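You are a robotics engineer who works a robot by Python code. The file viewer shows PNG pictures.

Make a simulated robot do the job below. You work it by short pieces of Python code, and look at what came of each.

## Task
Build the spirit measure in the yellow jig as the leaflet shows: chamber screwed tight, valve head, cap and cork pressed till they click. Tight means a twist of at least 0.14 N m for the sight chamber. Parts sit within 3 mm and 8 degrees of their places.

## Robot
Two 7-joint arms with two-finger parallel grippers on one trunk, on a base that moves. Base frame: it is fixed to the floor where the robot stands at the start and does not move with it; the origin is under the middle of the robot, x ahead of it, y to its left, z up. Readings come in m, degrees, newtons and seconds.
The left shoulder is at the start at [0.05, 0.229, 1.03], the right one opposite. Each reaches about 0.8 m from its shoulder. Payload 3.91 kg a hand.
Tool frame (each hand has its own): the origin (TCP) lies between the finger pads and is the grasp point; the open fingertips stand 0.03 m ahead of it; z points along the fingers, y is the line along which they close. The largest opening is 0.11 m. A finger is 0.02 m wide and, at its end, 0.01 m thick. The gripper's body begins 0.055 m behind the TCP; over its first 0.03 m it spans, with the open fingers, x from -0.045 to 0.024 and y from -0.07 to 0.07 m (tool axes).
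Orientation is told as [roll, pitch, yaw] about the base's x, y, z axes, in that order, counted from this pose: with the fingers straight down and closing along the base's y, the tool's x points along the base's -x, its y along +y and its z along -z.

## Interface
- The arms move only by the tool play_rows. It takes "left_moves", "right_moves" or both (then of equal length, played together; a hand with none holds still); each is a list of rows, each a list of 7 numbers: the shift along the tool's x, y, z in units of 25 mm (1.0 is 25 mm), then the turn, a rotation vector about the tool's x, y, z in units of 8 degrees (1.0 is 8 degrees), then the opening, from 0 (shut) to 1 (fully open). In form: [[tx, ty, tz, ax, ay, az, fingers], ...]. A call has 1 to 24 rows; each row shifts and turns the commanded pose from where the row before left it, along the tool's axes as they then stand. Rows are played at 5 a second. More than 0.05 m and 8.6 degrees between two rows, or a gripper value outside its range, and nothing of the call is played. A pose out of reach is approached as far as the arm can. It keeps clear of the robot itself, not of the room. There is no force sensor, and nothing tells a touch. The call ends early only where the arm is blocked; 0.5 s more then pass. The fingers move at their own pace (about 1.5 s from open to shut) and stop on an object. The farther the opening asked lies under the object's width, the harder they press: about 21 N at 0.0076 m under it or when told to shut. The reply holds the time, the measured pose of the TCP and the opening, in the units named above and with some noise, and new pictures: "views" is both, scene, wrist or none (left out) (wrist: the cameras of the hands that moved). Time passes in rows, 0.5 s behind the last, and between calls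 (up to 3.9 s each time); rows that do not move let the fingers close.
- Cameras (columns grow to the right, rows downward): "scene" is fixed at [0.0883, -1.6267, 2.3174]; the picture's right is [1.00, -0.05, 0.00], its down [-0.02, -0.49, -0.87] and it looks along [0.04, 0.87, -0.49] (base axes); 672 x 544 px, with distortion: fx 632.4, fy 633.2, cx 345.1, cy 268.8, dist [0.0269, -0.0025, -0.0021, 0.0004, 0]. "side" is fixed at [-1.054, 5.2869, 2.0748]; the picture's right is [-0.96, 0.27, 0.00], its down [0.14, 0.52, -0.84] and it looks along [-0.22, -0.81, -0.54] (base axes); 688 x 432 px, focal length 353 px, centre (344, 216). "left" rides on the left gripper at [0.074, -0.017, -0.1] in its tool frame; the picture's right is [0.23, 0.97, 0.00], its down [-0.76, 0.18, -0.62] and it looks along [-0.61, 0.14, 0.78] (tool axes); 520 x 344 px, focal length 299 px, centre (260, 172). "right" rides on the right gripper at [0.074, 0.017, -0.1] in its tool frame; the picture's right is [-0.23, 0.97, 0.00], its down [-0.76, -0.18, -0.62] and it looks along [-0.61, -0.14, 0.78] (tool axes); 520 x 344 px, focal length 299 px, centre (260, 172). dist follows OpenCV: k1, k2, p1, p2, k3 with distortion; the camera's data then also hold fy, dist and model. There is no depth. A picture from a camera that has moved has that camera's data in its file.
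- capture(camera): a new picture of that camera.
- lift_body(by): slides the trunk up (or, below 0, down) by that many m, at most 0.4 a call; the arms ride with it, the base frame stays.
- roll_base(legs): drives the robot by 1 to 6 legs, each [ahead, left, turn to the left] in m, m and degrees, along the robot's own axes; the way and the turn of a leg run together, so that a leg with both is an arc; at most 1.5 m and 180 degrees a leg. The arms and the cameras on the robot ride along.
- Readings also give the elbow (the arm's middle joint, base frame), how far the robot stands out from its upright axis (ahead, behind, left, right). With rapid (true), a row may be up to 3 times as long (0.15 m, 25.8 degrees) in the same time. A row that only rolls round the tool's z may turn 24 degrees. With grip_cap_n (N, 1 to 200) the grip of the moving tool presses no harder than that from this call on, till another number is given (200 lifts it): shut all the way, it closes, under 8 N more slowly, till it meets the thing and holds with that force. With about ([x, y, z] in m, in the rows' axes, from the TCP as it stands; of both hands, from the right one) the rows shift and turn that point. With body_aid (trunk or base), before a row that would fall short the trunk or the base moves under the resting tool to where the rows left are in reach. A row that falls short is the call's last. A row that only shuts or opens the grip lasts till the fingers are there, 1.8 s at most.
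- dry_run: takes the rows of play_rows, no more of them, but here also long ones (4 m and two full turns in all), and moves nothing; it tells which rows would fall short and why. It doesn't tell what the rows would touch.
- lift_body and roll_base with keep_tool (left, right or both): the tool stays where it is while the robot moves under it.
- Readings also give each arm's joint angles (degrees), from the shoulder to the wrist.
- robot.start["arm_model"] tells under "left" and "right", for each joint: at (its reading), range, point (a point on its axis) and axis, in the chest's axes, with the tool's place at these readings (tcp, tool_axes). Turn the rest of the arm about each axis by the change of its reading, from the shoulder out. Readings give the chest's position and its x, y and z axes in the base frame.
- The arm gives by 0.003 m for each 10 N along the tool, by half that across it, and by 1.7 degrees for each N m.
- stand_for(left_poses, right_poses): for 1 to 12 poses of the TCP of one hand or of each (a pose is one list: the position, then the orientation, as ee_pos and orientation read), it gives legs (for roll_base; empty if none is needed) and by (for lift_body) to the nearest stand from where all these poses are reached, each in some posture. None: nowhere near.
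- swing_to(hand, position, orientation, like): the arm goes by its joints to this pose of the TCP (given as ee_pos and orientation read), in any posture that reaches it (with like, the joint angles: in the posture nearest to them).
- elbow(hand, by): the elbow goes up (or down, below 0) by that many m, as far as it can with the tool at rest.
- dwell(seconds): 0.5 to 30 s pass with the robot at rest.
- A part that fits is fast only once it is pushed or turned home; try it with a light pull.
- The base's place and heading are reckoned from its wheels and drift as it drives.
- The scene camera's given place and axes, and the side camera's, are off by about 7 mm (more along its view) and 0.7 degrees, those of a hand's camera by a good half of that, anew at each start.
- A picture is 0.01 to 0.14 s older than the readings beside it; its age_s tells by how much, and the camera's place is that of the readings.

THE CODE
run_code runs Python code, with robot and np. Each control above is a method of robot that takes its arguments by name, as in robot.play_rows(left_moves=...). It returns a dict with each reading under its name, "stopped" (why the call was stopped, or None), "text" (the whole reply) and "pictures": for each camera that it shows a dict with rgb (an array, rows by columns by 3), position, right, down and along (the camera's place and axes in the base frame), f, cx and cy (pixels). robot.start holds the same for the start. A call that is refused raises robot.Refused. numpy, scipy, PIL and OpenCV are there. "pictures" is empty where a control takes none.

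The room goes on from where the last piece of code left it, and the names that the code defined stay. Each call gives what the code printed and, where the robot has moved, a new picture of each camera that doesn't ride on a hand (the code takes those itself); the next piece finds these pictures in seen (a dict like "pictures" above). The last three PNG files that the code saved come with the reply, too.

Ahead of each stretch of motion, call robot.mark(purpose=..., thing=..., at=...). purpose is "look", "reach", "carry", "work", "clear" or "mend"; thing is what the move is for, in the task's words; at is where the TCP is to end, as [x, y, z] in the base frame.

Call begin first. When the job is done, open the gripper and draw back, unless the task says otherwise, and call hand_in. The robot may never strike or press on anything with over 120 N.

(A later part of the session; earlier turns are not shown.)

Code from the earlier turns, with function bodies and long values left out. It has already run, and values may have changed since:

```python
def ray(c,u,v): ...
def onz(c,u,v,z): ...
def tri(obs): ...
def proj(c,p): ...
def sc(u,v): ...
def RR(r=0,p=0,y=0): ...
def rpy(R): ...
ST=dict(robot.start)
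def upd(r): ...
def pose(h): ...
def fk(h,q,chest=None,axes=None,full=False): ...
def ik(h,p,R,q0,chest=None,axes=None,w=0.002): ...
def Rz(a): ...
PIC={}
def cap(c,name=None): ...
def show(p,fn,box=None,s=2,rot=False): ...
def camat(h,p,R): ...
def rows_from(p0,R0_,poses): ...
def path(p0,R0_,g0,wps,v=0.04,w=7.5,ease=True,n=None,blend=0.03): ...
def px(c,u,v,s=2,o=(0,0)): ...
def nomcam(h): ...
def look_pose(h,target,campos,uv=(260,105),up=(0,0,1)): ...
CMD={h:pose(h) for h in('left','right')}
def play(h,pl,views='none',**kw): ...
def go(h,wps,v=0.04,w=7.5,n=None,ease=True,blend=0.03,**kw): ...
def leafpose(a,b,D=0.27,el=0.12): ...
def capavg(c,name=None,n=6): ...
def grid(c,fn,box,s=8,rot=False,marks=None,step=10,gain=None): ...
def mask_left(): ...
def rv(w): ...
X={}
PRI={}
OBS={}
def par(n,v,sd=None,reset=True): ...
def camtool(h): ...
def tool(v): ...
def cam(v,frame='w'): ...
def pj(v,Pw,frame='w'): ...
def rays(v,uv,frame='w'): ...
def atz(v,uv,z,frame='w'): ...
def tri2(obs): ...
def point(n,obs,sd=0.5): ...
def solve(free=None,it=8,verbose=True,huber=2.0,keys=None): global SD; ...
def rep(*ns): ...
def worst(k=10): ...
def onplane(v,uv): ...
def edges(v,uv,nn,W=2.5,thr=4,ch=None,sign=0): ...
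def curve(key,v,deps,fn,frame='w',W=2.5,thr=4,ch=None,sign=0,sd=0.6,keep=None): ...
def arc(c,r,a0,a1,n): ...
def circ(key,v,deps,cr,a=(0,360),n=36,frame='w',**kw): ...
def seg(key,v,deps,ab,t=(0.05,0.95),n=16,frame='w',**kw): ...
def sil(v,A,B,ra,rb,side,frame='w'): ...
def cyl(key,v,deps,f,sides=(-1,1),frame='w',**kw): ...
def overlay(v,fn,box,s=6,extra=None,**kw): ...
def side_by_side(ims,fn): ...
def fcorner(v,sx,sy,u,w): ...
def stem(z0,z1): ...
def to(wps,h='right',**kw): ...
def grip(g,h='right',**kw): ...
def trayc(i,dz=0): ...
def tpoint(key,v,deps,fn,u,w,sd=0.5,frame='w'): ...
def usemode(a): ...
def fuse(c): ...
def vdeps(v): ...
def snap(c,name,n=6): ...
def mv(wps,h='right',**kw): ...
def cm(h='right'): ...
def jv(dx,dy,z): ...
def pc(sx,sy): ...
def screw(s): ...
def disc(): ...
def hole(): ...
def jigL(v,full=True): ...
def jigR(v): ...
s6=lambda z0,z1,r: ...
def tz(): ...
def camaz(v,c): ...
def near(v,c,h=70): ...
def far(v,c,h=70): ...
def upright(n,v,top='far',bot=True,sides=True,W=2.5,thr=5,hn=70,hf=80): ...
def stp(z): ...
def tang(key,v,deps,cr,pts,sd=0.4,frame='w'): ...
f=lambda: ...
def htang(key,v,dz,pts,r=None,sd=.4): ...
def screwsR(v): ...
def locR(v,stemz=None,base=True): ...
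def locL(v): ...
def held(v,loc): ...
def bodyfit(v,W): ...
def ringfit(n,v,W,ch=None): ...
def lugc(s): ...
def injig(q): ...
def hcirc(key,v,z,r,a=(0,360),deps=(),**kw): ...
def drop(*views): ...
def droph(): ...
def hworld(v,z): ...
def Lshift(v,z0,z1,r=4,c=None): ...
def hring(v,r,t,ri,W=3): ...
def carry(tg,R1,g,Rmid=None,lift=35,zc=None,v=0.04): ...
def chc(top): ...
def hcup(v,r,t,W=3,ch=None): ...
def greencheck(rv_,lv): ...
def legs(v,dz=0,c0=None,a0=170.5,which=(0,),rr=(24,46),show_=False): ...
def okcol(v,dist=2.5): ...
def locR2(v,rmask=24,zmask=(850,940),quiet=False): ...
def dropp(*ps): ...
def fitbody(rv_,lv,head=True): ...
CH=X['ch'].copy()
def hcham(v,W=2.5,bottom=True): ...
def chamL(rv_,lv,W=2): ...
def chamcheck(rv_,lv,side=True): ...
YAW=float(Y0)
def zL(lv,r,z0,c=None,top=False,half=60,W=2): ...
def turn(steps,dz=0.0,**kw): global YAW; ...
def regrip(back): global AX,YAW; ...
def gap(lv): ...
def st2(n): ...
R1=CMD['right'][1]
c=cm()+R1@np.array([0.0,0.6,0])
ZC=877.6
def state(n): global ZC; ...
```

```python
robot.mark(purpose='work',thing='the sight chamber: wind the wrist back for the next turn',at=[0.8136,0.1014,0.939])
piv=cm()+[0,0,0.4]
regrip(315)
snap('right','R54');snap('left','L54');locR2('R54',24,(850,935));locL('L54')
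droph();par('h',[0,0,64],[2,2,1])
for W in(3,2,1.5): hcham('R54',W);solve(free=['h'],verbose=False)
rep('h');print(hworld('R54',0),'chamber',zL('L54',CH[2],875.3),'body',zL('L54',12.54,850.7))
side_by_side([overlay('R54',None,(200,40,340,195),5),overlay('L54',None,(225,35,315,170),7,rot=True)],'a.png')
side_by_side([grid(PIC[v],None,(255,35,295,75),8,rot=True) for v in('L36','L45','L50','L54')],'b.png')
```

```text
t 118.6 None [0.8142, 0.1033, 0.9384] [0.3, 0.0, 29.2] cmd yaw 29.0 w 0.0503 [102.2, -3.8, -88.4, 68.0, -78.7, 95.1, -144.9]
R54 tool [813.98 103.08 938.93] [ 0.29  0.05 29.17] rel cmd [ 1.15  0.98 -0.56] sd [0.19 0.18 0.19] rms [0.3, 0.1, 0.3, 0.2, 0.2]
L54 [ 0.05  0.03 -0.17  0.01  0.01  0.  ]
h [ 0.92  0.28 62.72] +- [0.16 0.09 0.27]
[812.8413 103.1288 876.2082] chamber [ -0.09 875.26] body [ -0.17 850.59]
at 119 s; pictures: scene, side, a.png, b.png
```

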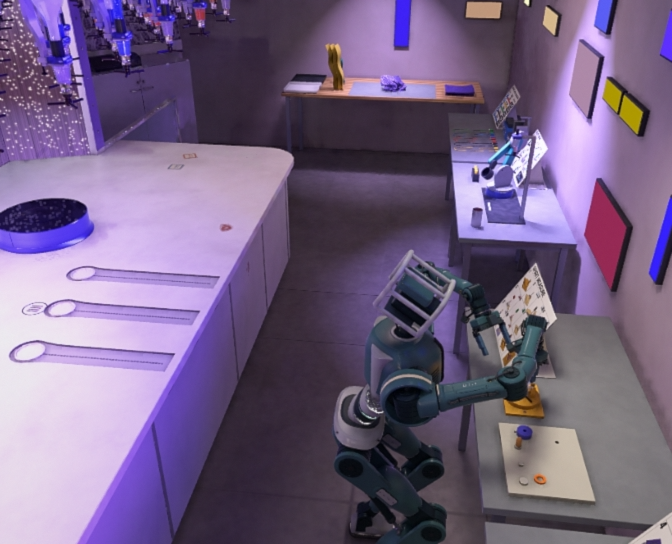

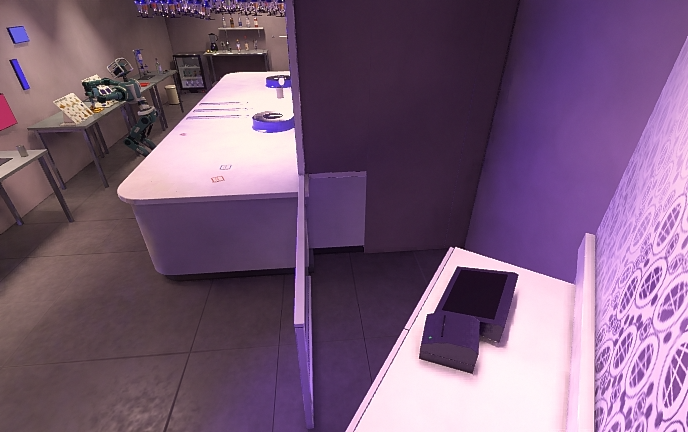

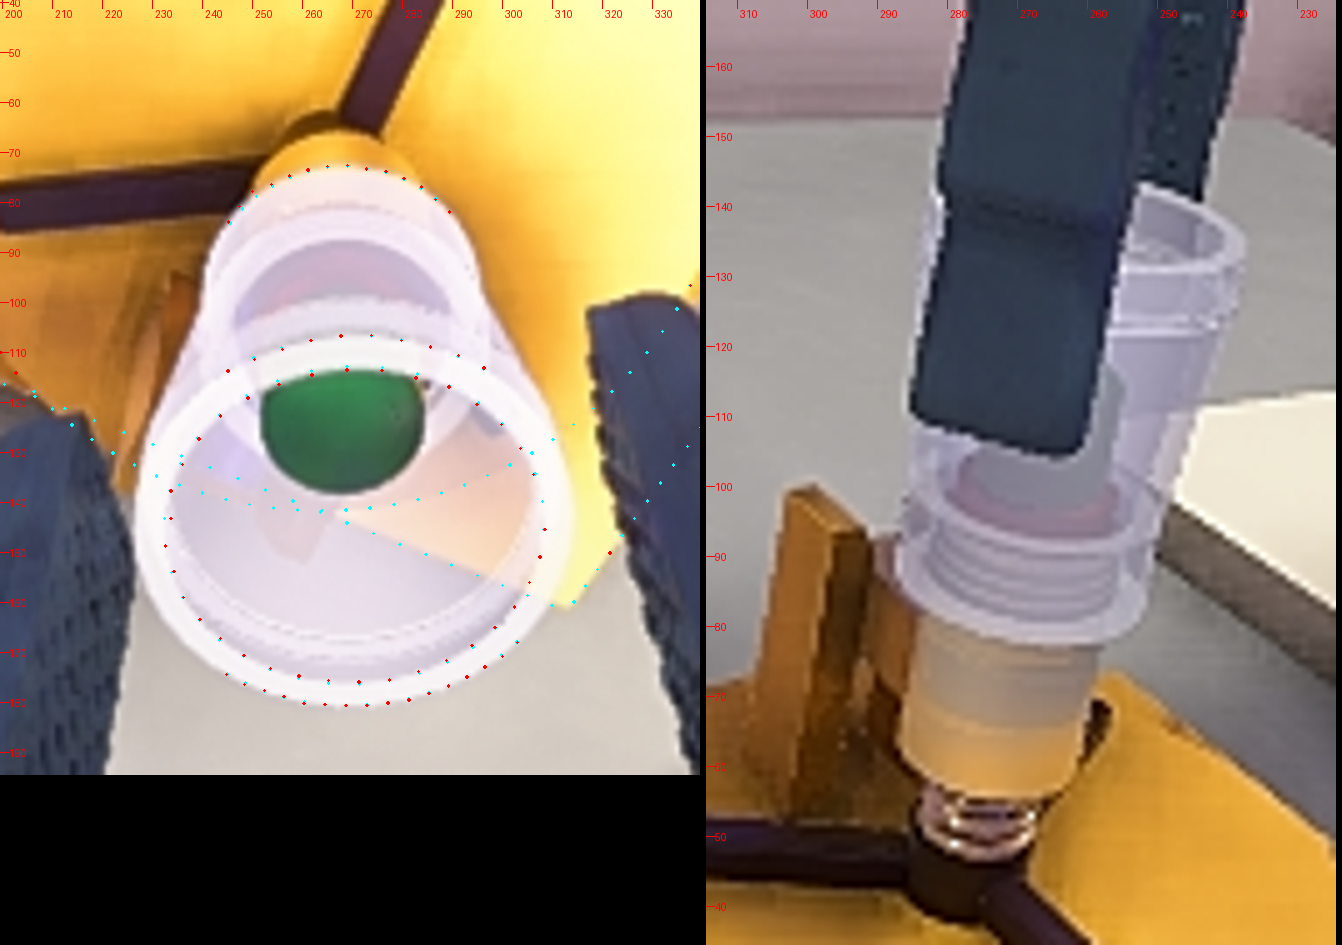

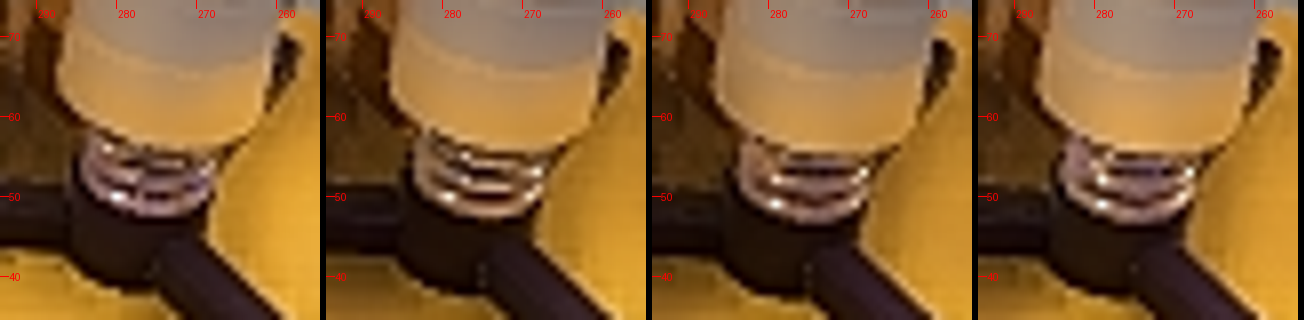

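```python
robot.mark(purpose='work',thing='the sight chamber: screw it tight',at=[0.8136,0.1014,0.938])
R1=CMD['right'][1];c=cm()+R1@np.array([0.7,0.2,0])
play('right',[(c/1000,R1,0.25)]*4)
ZC=875.2
turn([8,14,15,15,15,14,12,8],dz=0.6);state(55)
```

```text
right t 119.9 pos [0.8132 0.1043 0.9393] rpy [0.2, -0.1, 29.4] w 0.0401 err mm [ 1.1  2.4 -0.2] q [102.3, -3.6, -88.3, 68.3, -78.7, 95.2, -144.8]
t 121.9 None [0.8134, 0.1038, 0.9387] [0.2, 0.2, -71.8] cmd yaw -72.0 w 0.0401 [106.7, -3.7, -94.5, 68.5, -72.4, 90.7, -44.7]
no edge pe3 R55
no edge pe3 R55
L55 [ 0.14  0.22 -0.11  0.01  0.    0.02]
55 yaw -72.0 lag seen 0.45 read 0.20 tilt [0.13 0.15] rel [0.67 0.69 0.01] chamber [ -0.54 874.68] body [ -0.31 850.37] gap 24.31 legs 172.25
at 122 s; pictures: scene, side, a.png, b.png
```

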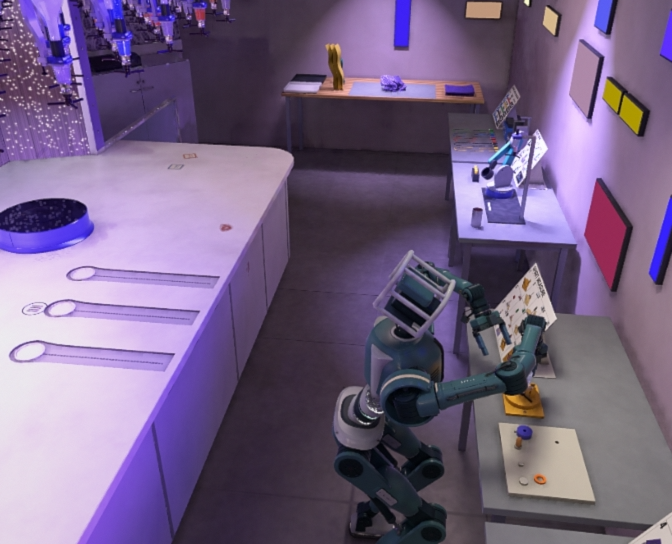

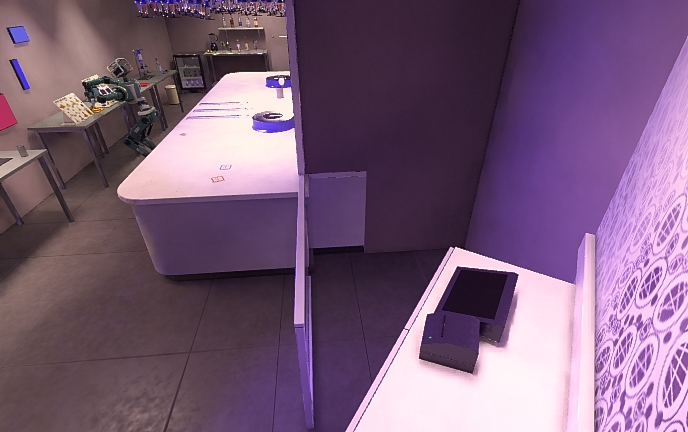

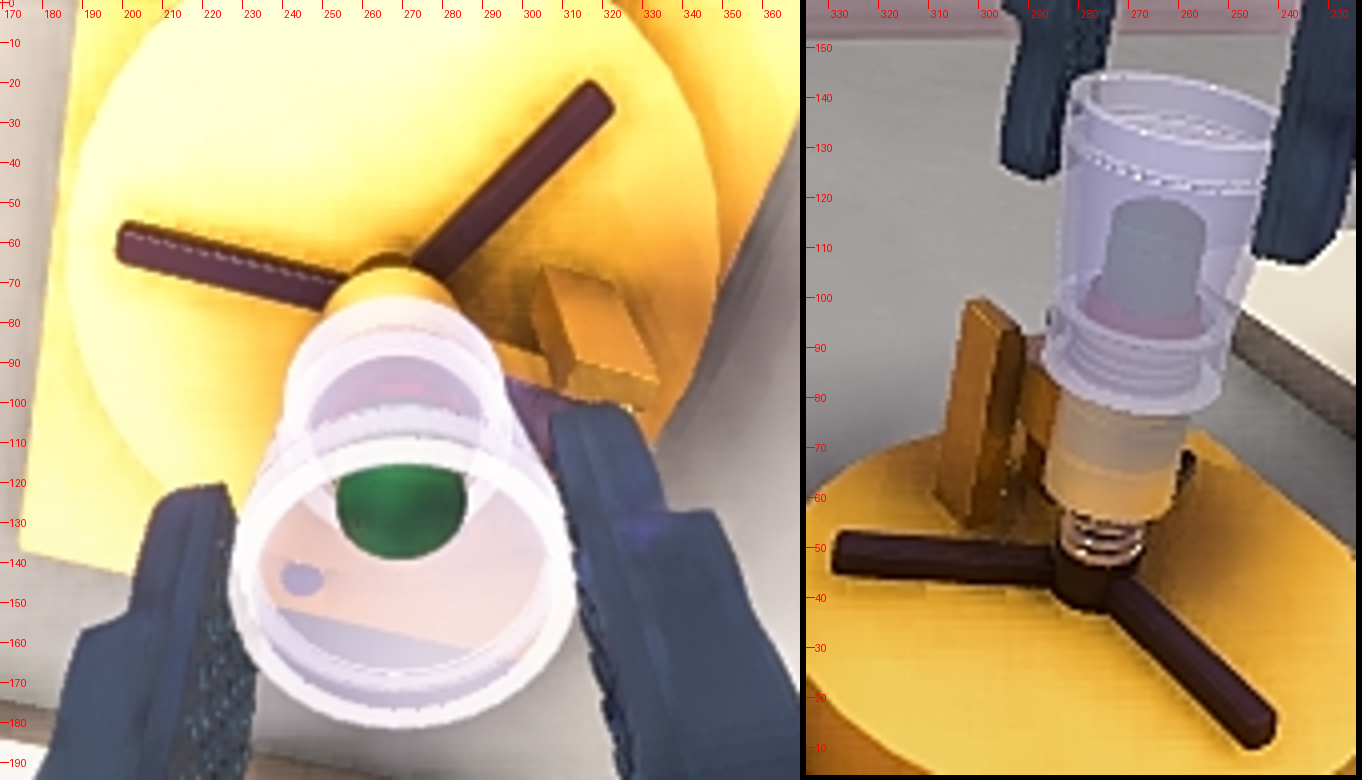

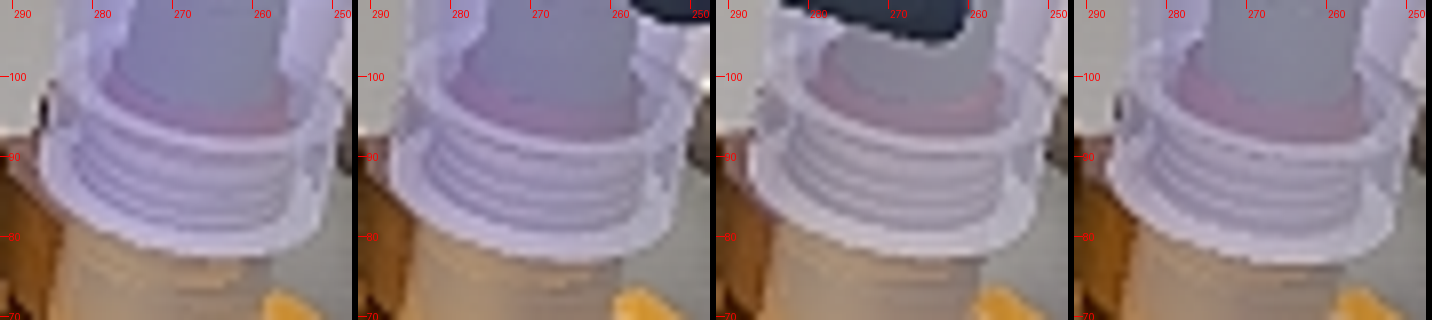

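```python
turn([8,10,10,10,7],dz=0.3);state(56)
```

```text
t 123.4 None [0.8122, 0.1024, 0.9388] [0.3, 0.2, -116.5] cmd yaw -117.0 w 0.0402 [108.9, -3.8, -97.6, 69.0, -69.5, 88.7, -0.4]
no edge pe3 R56
no edge pe3 R56
L56 [-0.03  0.04 -0.09  0.    0.01  0.  ]
56 yaw -117.0 lag seen 0.51 read 0.50 tilt [0.34 0.14] rel [-1.19  0.34  0.06] chamber [  1.06 874.77] body [  1.29 850.78] gap 23.99 legs 171.75
at 123 s; pictures: scene, side, a.png, b.png
```

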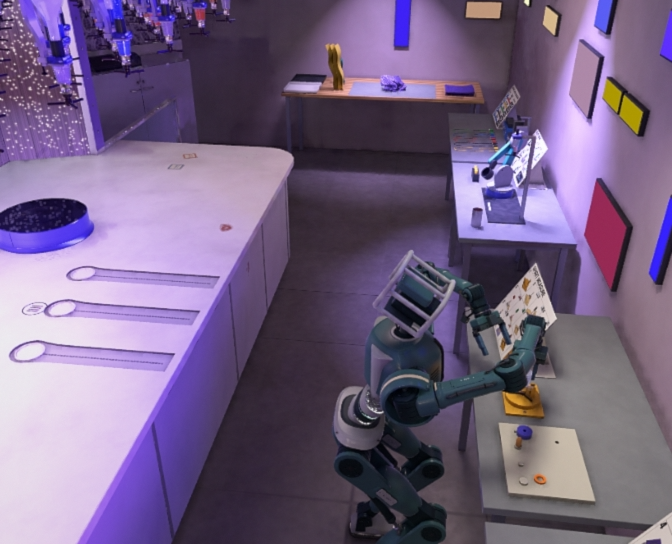

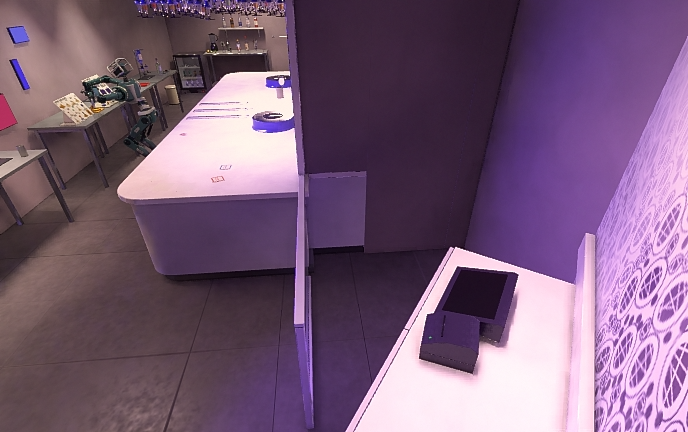

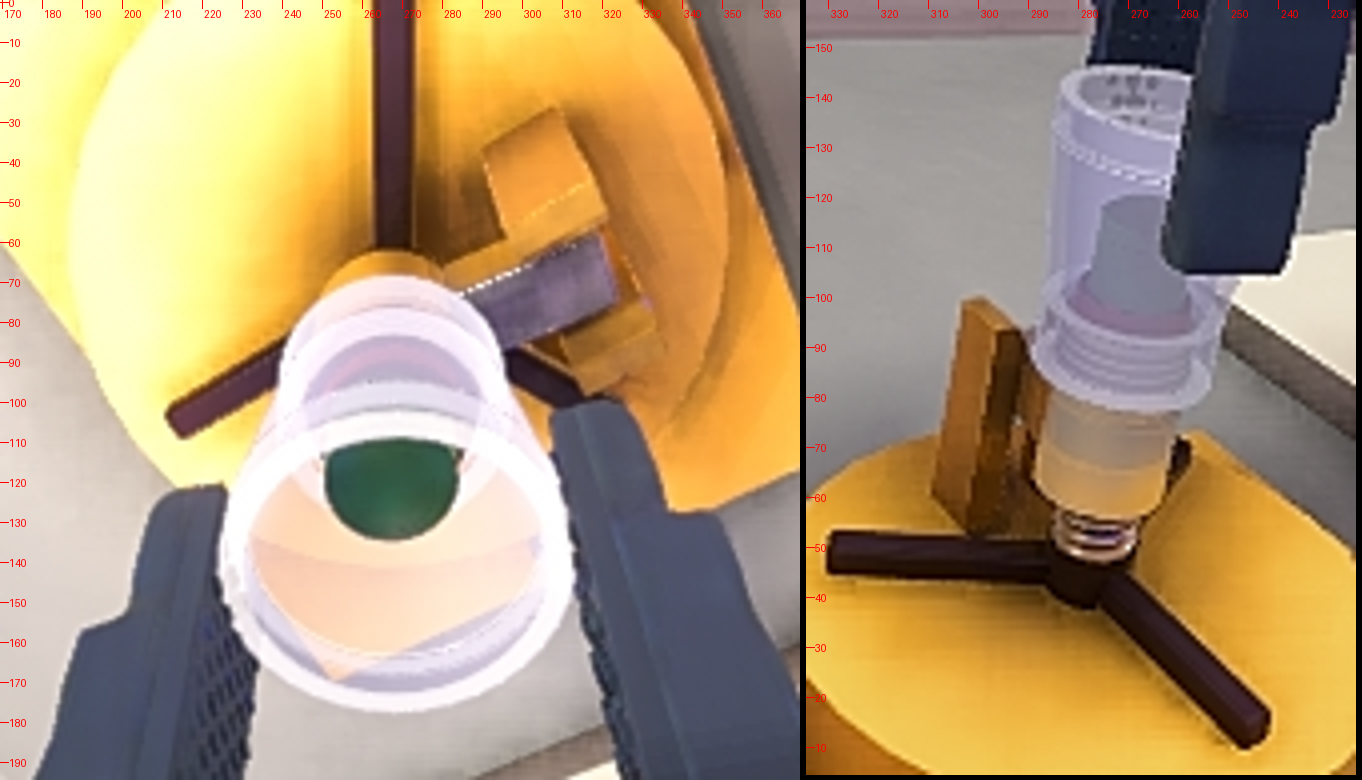

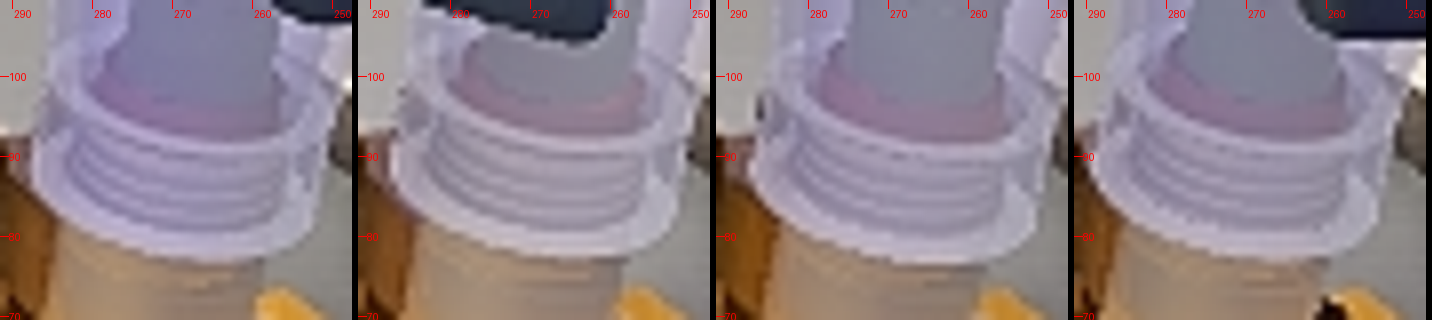

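```python
snap('right','R56b');locR2('R56b',24,(850,935));
robot.mark(purpose='clear',thing='the sight chamber',at=list(cm()/1000))
before=(ST['right_orientation'],ST['right_joint angles'])
p0,R0_=CMD['right']
play('right',[(p0,R0_,0.52)]*2)
print(before,ST['right_orientation'],ST['right_joint angles'])
state(57)
def yawfine(v):
    n='v_'+v;old=PRI[n];PRI[n]=(np.zeros(6),np.array([1,1,1,.1,.1,2.]));locR2(v,26,(850,935),True);p,R=tool(v);print(v,p.round(2),rpy(R).round(3),SD[n][5].round(3));PRI[n]=old
for v in('R56','R56b','R57'): yawfine(v)
overlay('R57','c.png',(100,0,440,220),4)
```

```text
no edge pe3 R56b
no edge pe3 R56b
R56b tool [810.94 102.27 938.73] [   0.34    0.14 -116.47] rel cmd [-1.18  0.34  0.15] sd [0.19 0.22 0.24] rms [0.3, 0.3, 0.2, 0.7]
right t 124.2 pos [0.8129 0.1031 0.9377] rpy [-0.2, -0.1, -117.1] w 0.0577 err mm [ 0.8  1.2 -0.9] q [108.7, -4.0, -97.6, 68.5, -69.2, 88.9, -0.2]
([0.3, 0.2, -116.5], [108.9, -3.8, -97.6, 69.0, -69.5, 88.7, -0.4]) [-0.2, -0.1, -117.1] [108.7, -4.0, -97.6, 68.5, -69.2, 88.9, -0.2]
no edge pe3 R57
no edge pe3 R57
L57 [ 0.01  0.05 -0.03  0.    0.    0.  ]
57 yaw -117.0 lag seen -0.07 read -0.10 tilt [-0.14 -0.17] rel [-0.82  0.6  -1.14] chamber [ -1.5 875.5] body [ -1.58 851.58] gap 23.92 legs 173.75
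no edge pe3 R56
no edge pe3 R56
R56 [810.99 101.95 938.38] [   0.28     0.165 -116.465] 0.126
no edge pe3 R56b
no edge pe3 R56b
R56b [811.   101.94 938.43] [   0.279    0.163 -116.406] 0.132
no edge pe3 R57
no edge pe3 R57
R57 [811.22 102.04 937.31] [  -0.175   -0.087 -117.037] 0.133
at 124 s; pictures: scene, side, a.png, b.png, c.png
```

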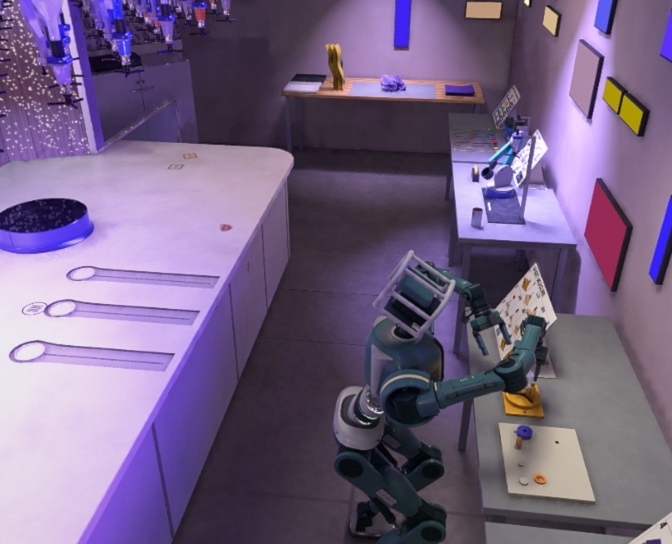

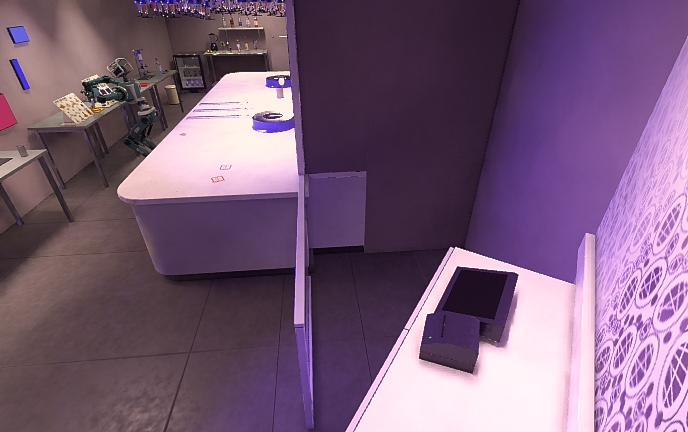

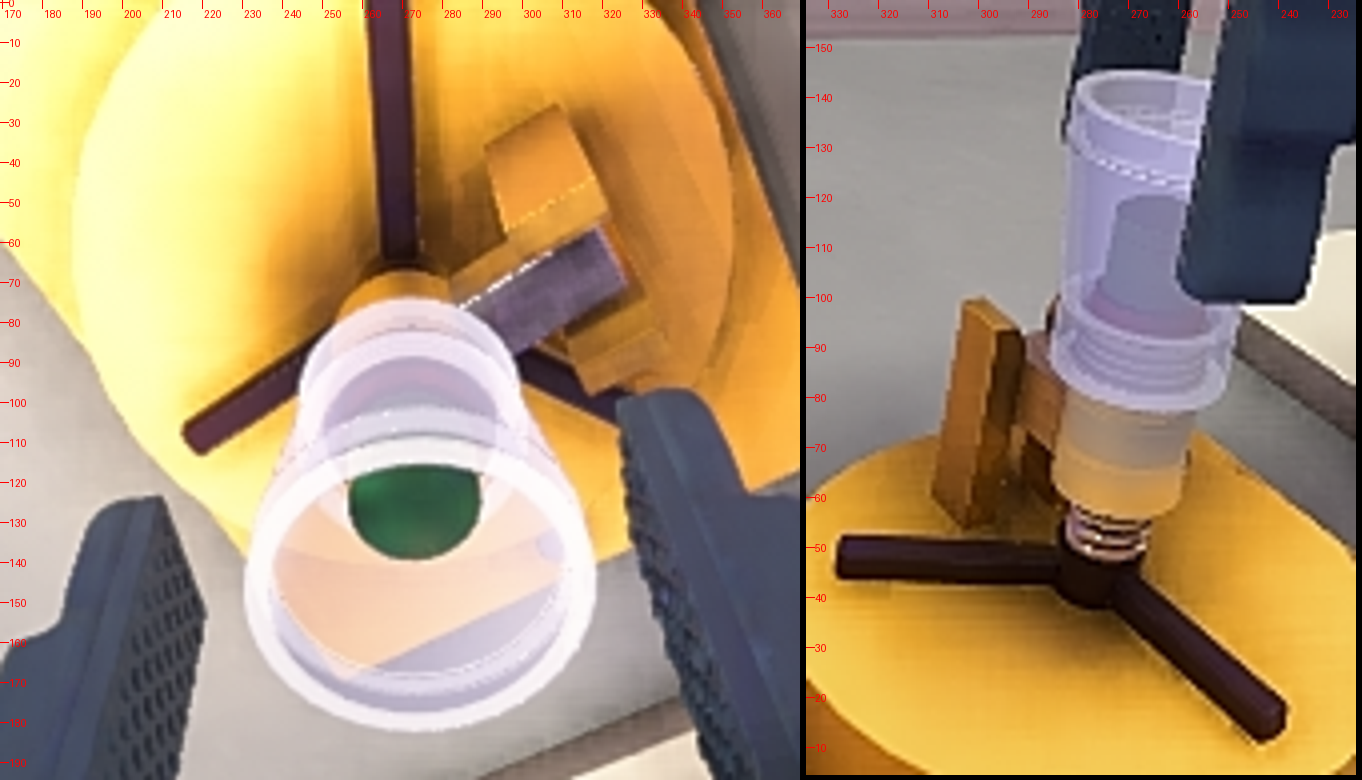

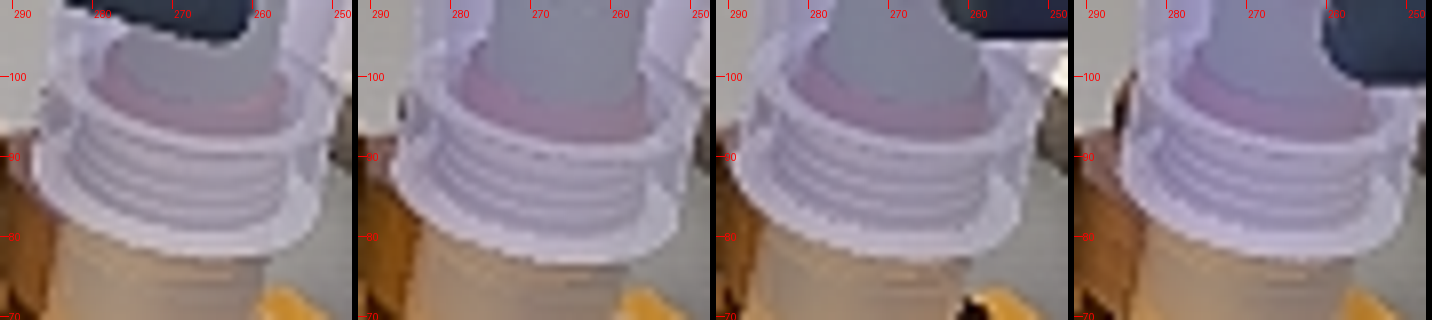

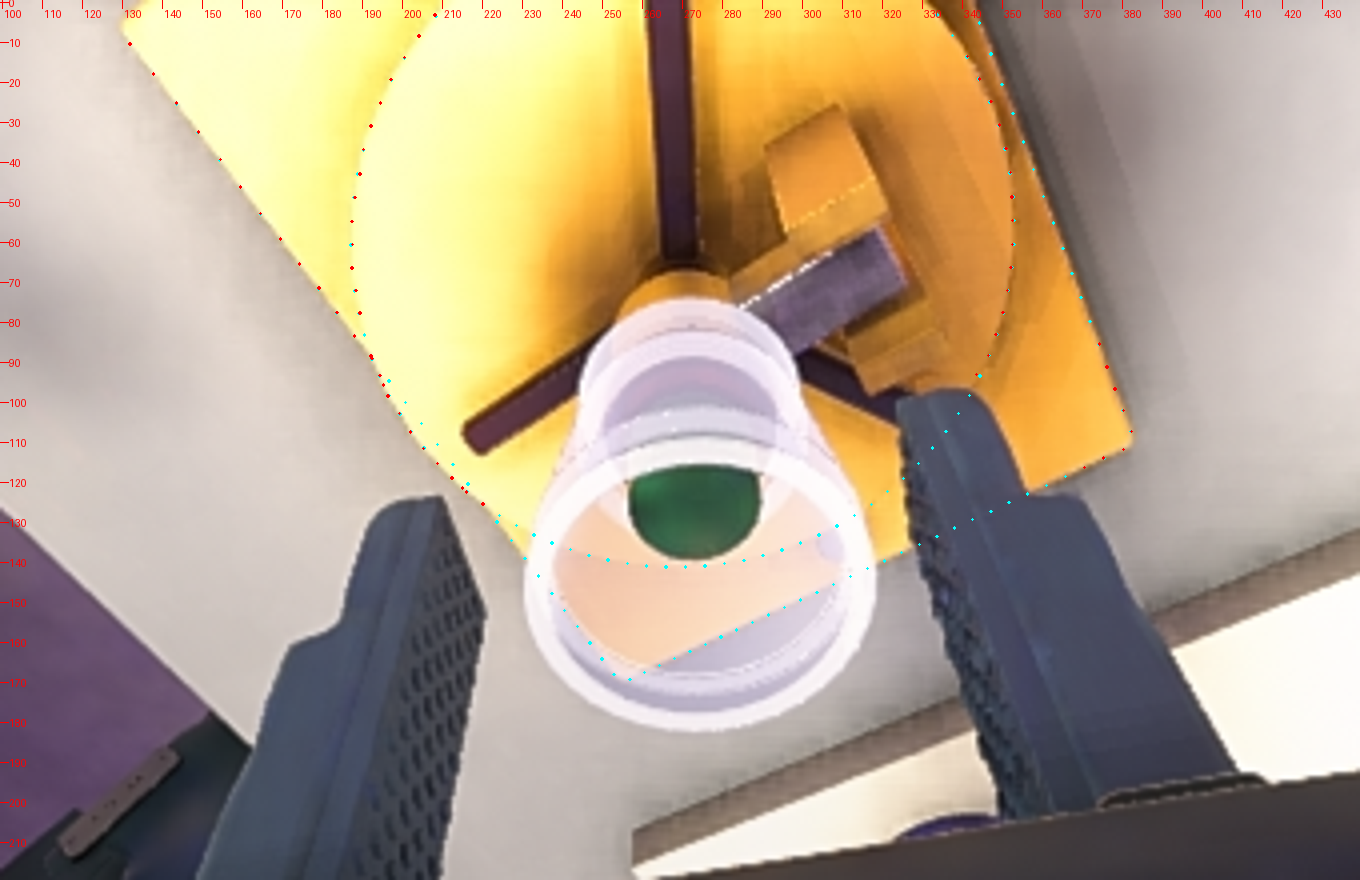

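```python
for k in[k for k in OBS if k[0] in('p_cap','p_cork')]: OBS.pop(k)
par('cap',[766.2,-81.7,25.5,18.4,6.3])
print(atz('R20',[[338,55],[375,99.3]],833.5)-[766.2,-81.7,0])
for W in(3,2,2):
    for v in('R2','R20','L2'):
        b=lambda:X['cap']
        a={'R2':(-60,100),'R20':(-130,10),'L2':(-20,150)}[v]
        circ('capt',v,['cap','tray'],lambda:(b()[0],b()[1],tz()+b()[3],b()[2]),a=a,n=24,W=W,thr=15)
        circ('capb',v,['cap','tray'],lambda:(b()[0],b()[1],tz(),b()[2]),a=near(v,b(),50) if v!='L2' else (60,130),n=12,W=W,thr=15)
        if v!='L2': circ('caph',v,['cap','tray'],lambda:(b()[0],b()[1],tz()+b()[3],b()[4]),n=20,W=W,thr=15)
    solve(free=['cap'],verbose=False)
rep('cap')
print('pin',tri2([('L2',141,52),('R1',405.3,9.2)]))
side_by_side([overlay('R20',None,(320,0,450,110),5),overlay('L2',None,(100,40,185,95),8,rot=True)],'a.png')
side_by_side([grid(PIC['R20'],None,(205,0,290,60),6),grid(PIC['R2'],None,(295,0,345,35),8),grid(PIC['leaf3'],None,(320,125,355,160),8,rot=True)],'b.png')
```

```text
[[ -7.264  -23.2724 833.5   ]
 [ 21.2504 -11.149  833.5   ]]
cap [766.02 -81.22  24.75  17.68   5.5 ] +- [0.1  0.08 0.08 0.22 0.07]
pin [740.0226 -68.9866 821.3989]
at 124 s; pictures: a.png, b.png
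```

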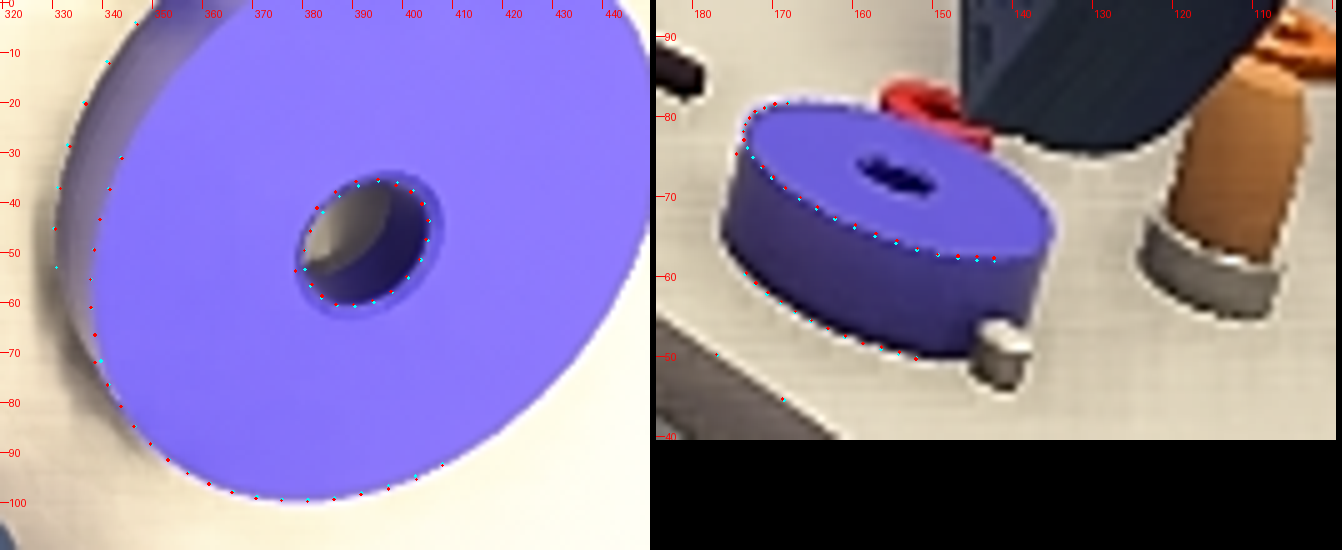

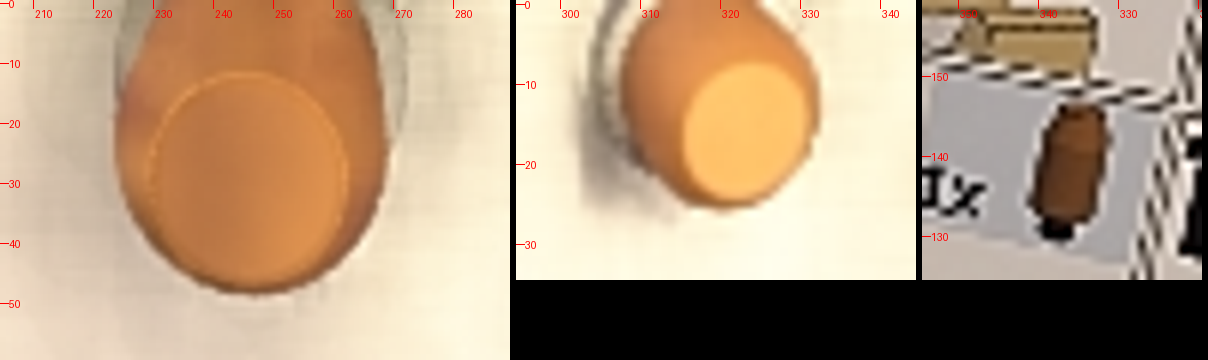

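```python
c=cm().copy();Rn=CMD['right'][1]
robot.mark(purpose='reach',thing='the blue cap',at=[0.766,-0.0812,0.885])
RK=RR(0,0,-14)
wps=[(c+[0,0,32],RR(0,0,-108),0.56),([806,60,975],RR(0,0,-85),0.58),([768,-70,925],RR(0,0,-26),0.58),([765,-81.5,884],RK,0.58)]
mv(wps,v=0.035,w=8.3,blend=0.02)
snap('right','R58');snap('left','L58')
vdeps('R58');b=lambda:X['cap']
for W in(4,2,2):
    circ('capt','R58',['cap','tray'],lambda:(b()[0],b()[1],tz()+b()[3],b()[2]),a=far('R58',b(),70),n=24,W=W,thr=15)
    circ('captn','R58',['cap','tray'],lambda:(b()[0],b()[1],tz()+b()[3],b()[2]),a=near('R58',b(),50),n=14,W=2,thr=8)
    circ('capb','R58',['cap','tray'],lambda:(b()[0],b()[1],tz(),b()[2]),a=(170,230),n=12,W=W,thr=15)
    circ('caph','R58',['cap','tray'],lambda:(b()[0],b()[1],tz()+b()[3],b()[4]+1),a=near('R58',b(),50),n=8,W=W,thr=15);OBS.pop(('caph','R58'),0)
    solve(free=['cap','v_R58'],verbose=False)
rep('cap','v_R58');p,R=tool('R58');print(p,rpy(R),cm(),X['cap'][:2]-p[:2])
overlay('R58','a.png',(150,20,380,190),6)
grid(PIC['L58'],'b.png',(225,5,335,160),6,rot=True)
```

```text
right t 127.4 pos [ 0.7655 -0.0809  0.882 ] rpy [0.3, -0.1, -13.9] w 0.0636 err mm [ 0.5  0.6 -2. ] q [99.2, 31.9, -94.1, 103.2, -82.2, 88.8, -103.3]
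cap [766.02 -81.18  24.8   17.63   5.5 ] +- [0.1  0.08 0.07 0.2  0.07]
v_R58 [ 0.08 -0.27 -0.07 -0.01  0.01 -0.  ] +- [0.17 0.17 0.32 0.08 0.08 0.08]
[764.9063 -80.5641 881.6425] [  0.2548  -0.045  -13.8891] [765.  -81.5 884. ] [ 1.1134 -0.6128]
at 127 s; pictures: scene, side, a.png, b.png
```

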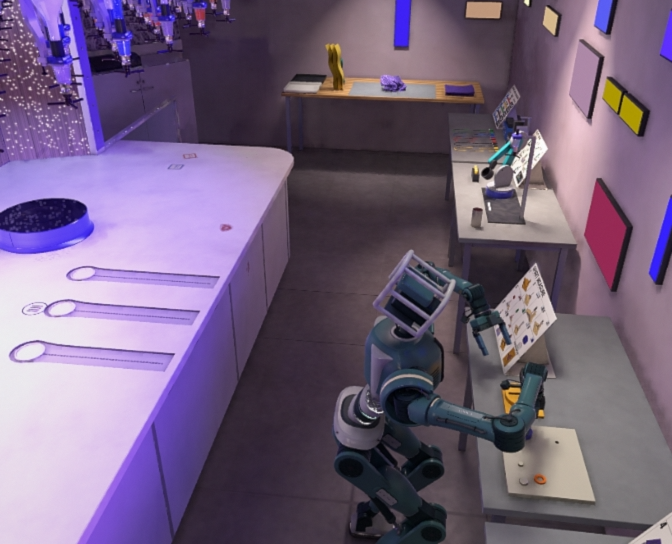

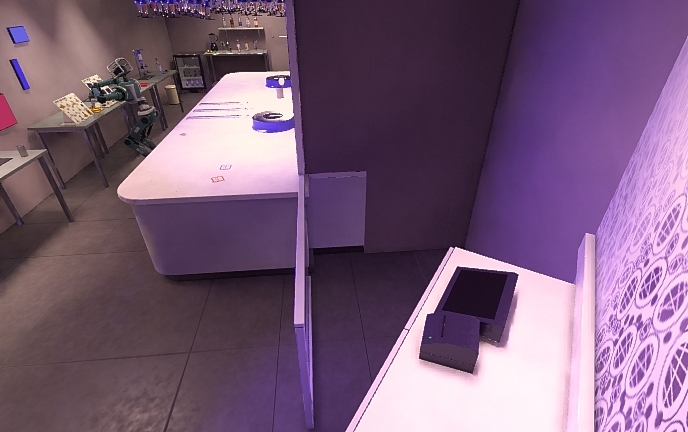

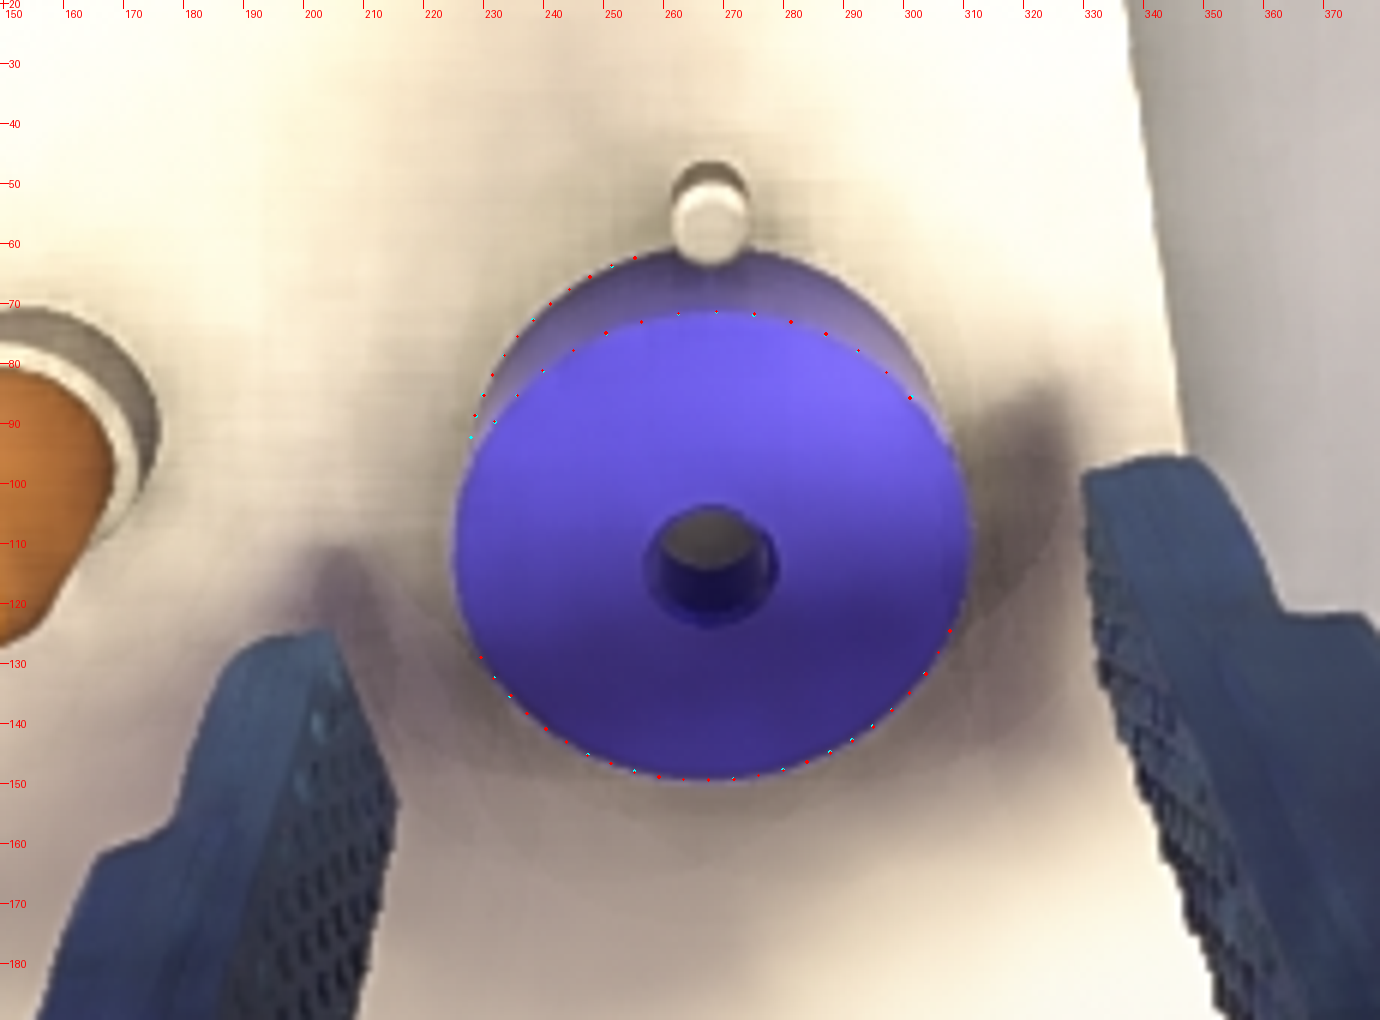

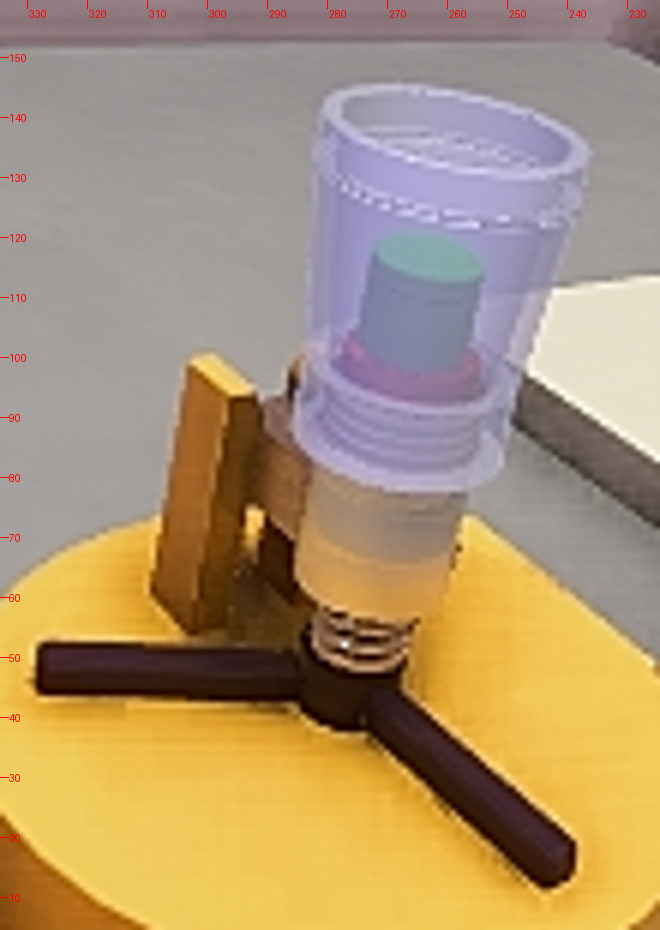

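```python
c=cm().copy();d=X['cap'][:2]-p[:2]
tgt=np.array([c[0]+d[0]-0.7,c[1]+d[1],c[2]+(tz()+3.5+30)-p[2]-1.0]);print(tgt)
robot.mark(purpose='reach',thing='the blue cap',at=list(tgt/1000))
play('right',[(np.array([tgt[0],tgt[1],z])/1000,RK,g) for z,g in[(877,0.57),(863,0.55),(tgt[2]+2,0.54),(tgt[2],0.53)]]+[(tgt/1000,RK,0.3)]*4,grip_cap_n=200)
snap('right','R59');vdeps('R59')
p,R=tool('R59');zb=p[2]-tz();print(zb)
droph();par('h',[0,0,zb],[3,.5,.7]);CP=X['cap'].copy()
def hcap(v,W=2.5):
    hcirc('ht',v,-CP[3],CP[2],a=(130,240),n=20,W=W,thr=8);hcirc('htn',v,-CP[3],CP[2],a=(-30,55),n=14,W=min(W,2),thr=6);hcirc('hb',v,0,CP[2],a=(-45,65),n=20,W=W,thr=10)
for W in(3,2,1.5): hcap('R59',W);solve(free=['h'],verbose=False)
rep('h');hs=X['h'].copy()
# rim of the chamber in the jig
locL('L58');par('rim',[812.5,101,926.6])
def rimL(lv,W=2):
    circ('rimf',lv,['rim'],lambda:(*X['rim'],CH[4]),a=far(lv,X['rim'],100),n=24,W=W,thr=6)
    cyl('rims',lv,['rim'],lambda:(X['rim']-[0,0,1],X['rim']-[0,0,6],CH[4],CH[4]),n=5,W=W,thr=5)
for W in(3,2,1.5):
    rimL('L58',W);circ('rimf','R57',['rim'],lambda:(*X['rim'],CH[4]),a=far('R57',X['rim'],90),n=24,W=W,thr=6);circ('rimi','R57',['rim'],lambda:(*X['rim'],18),n=30,W=W,thr=6)
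    solve(free=['rim'],verbose=False)
rep('rim')
side_by_side([overlay('R59',None,(200,60,340,190),5),overlay('L58',None,(230,110,295,155),10,rot=True)],'a.png')
```

```text
[765.4134 -82.1128 849.9077]
right t 129.6 pos [ 0.7658 -0.0828  0.8505] rpy [0.3, -0.1, -14.0] w 0.0487 err mm [ 0.4 -0.7  0.6] q [96.1, 32.2, -95.9, 103.7, -85.6, 86.1, -103.1]
35.412697548491565
h [-0.12  0.12 34.8 ] +- [0.15 0.1  0.28]
L58 [-0.02  0.02 -0.11  0.    0.01  0.  ]
rim [813.   101.   926.91] +- [0.09 0.12 0.15]
at 130 s; pictures: scene, side, a.png
```

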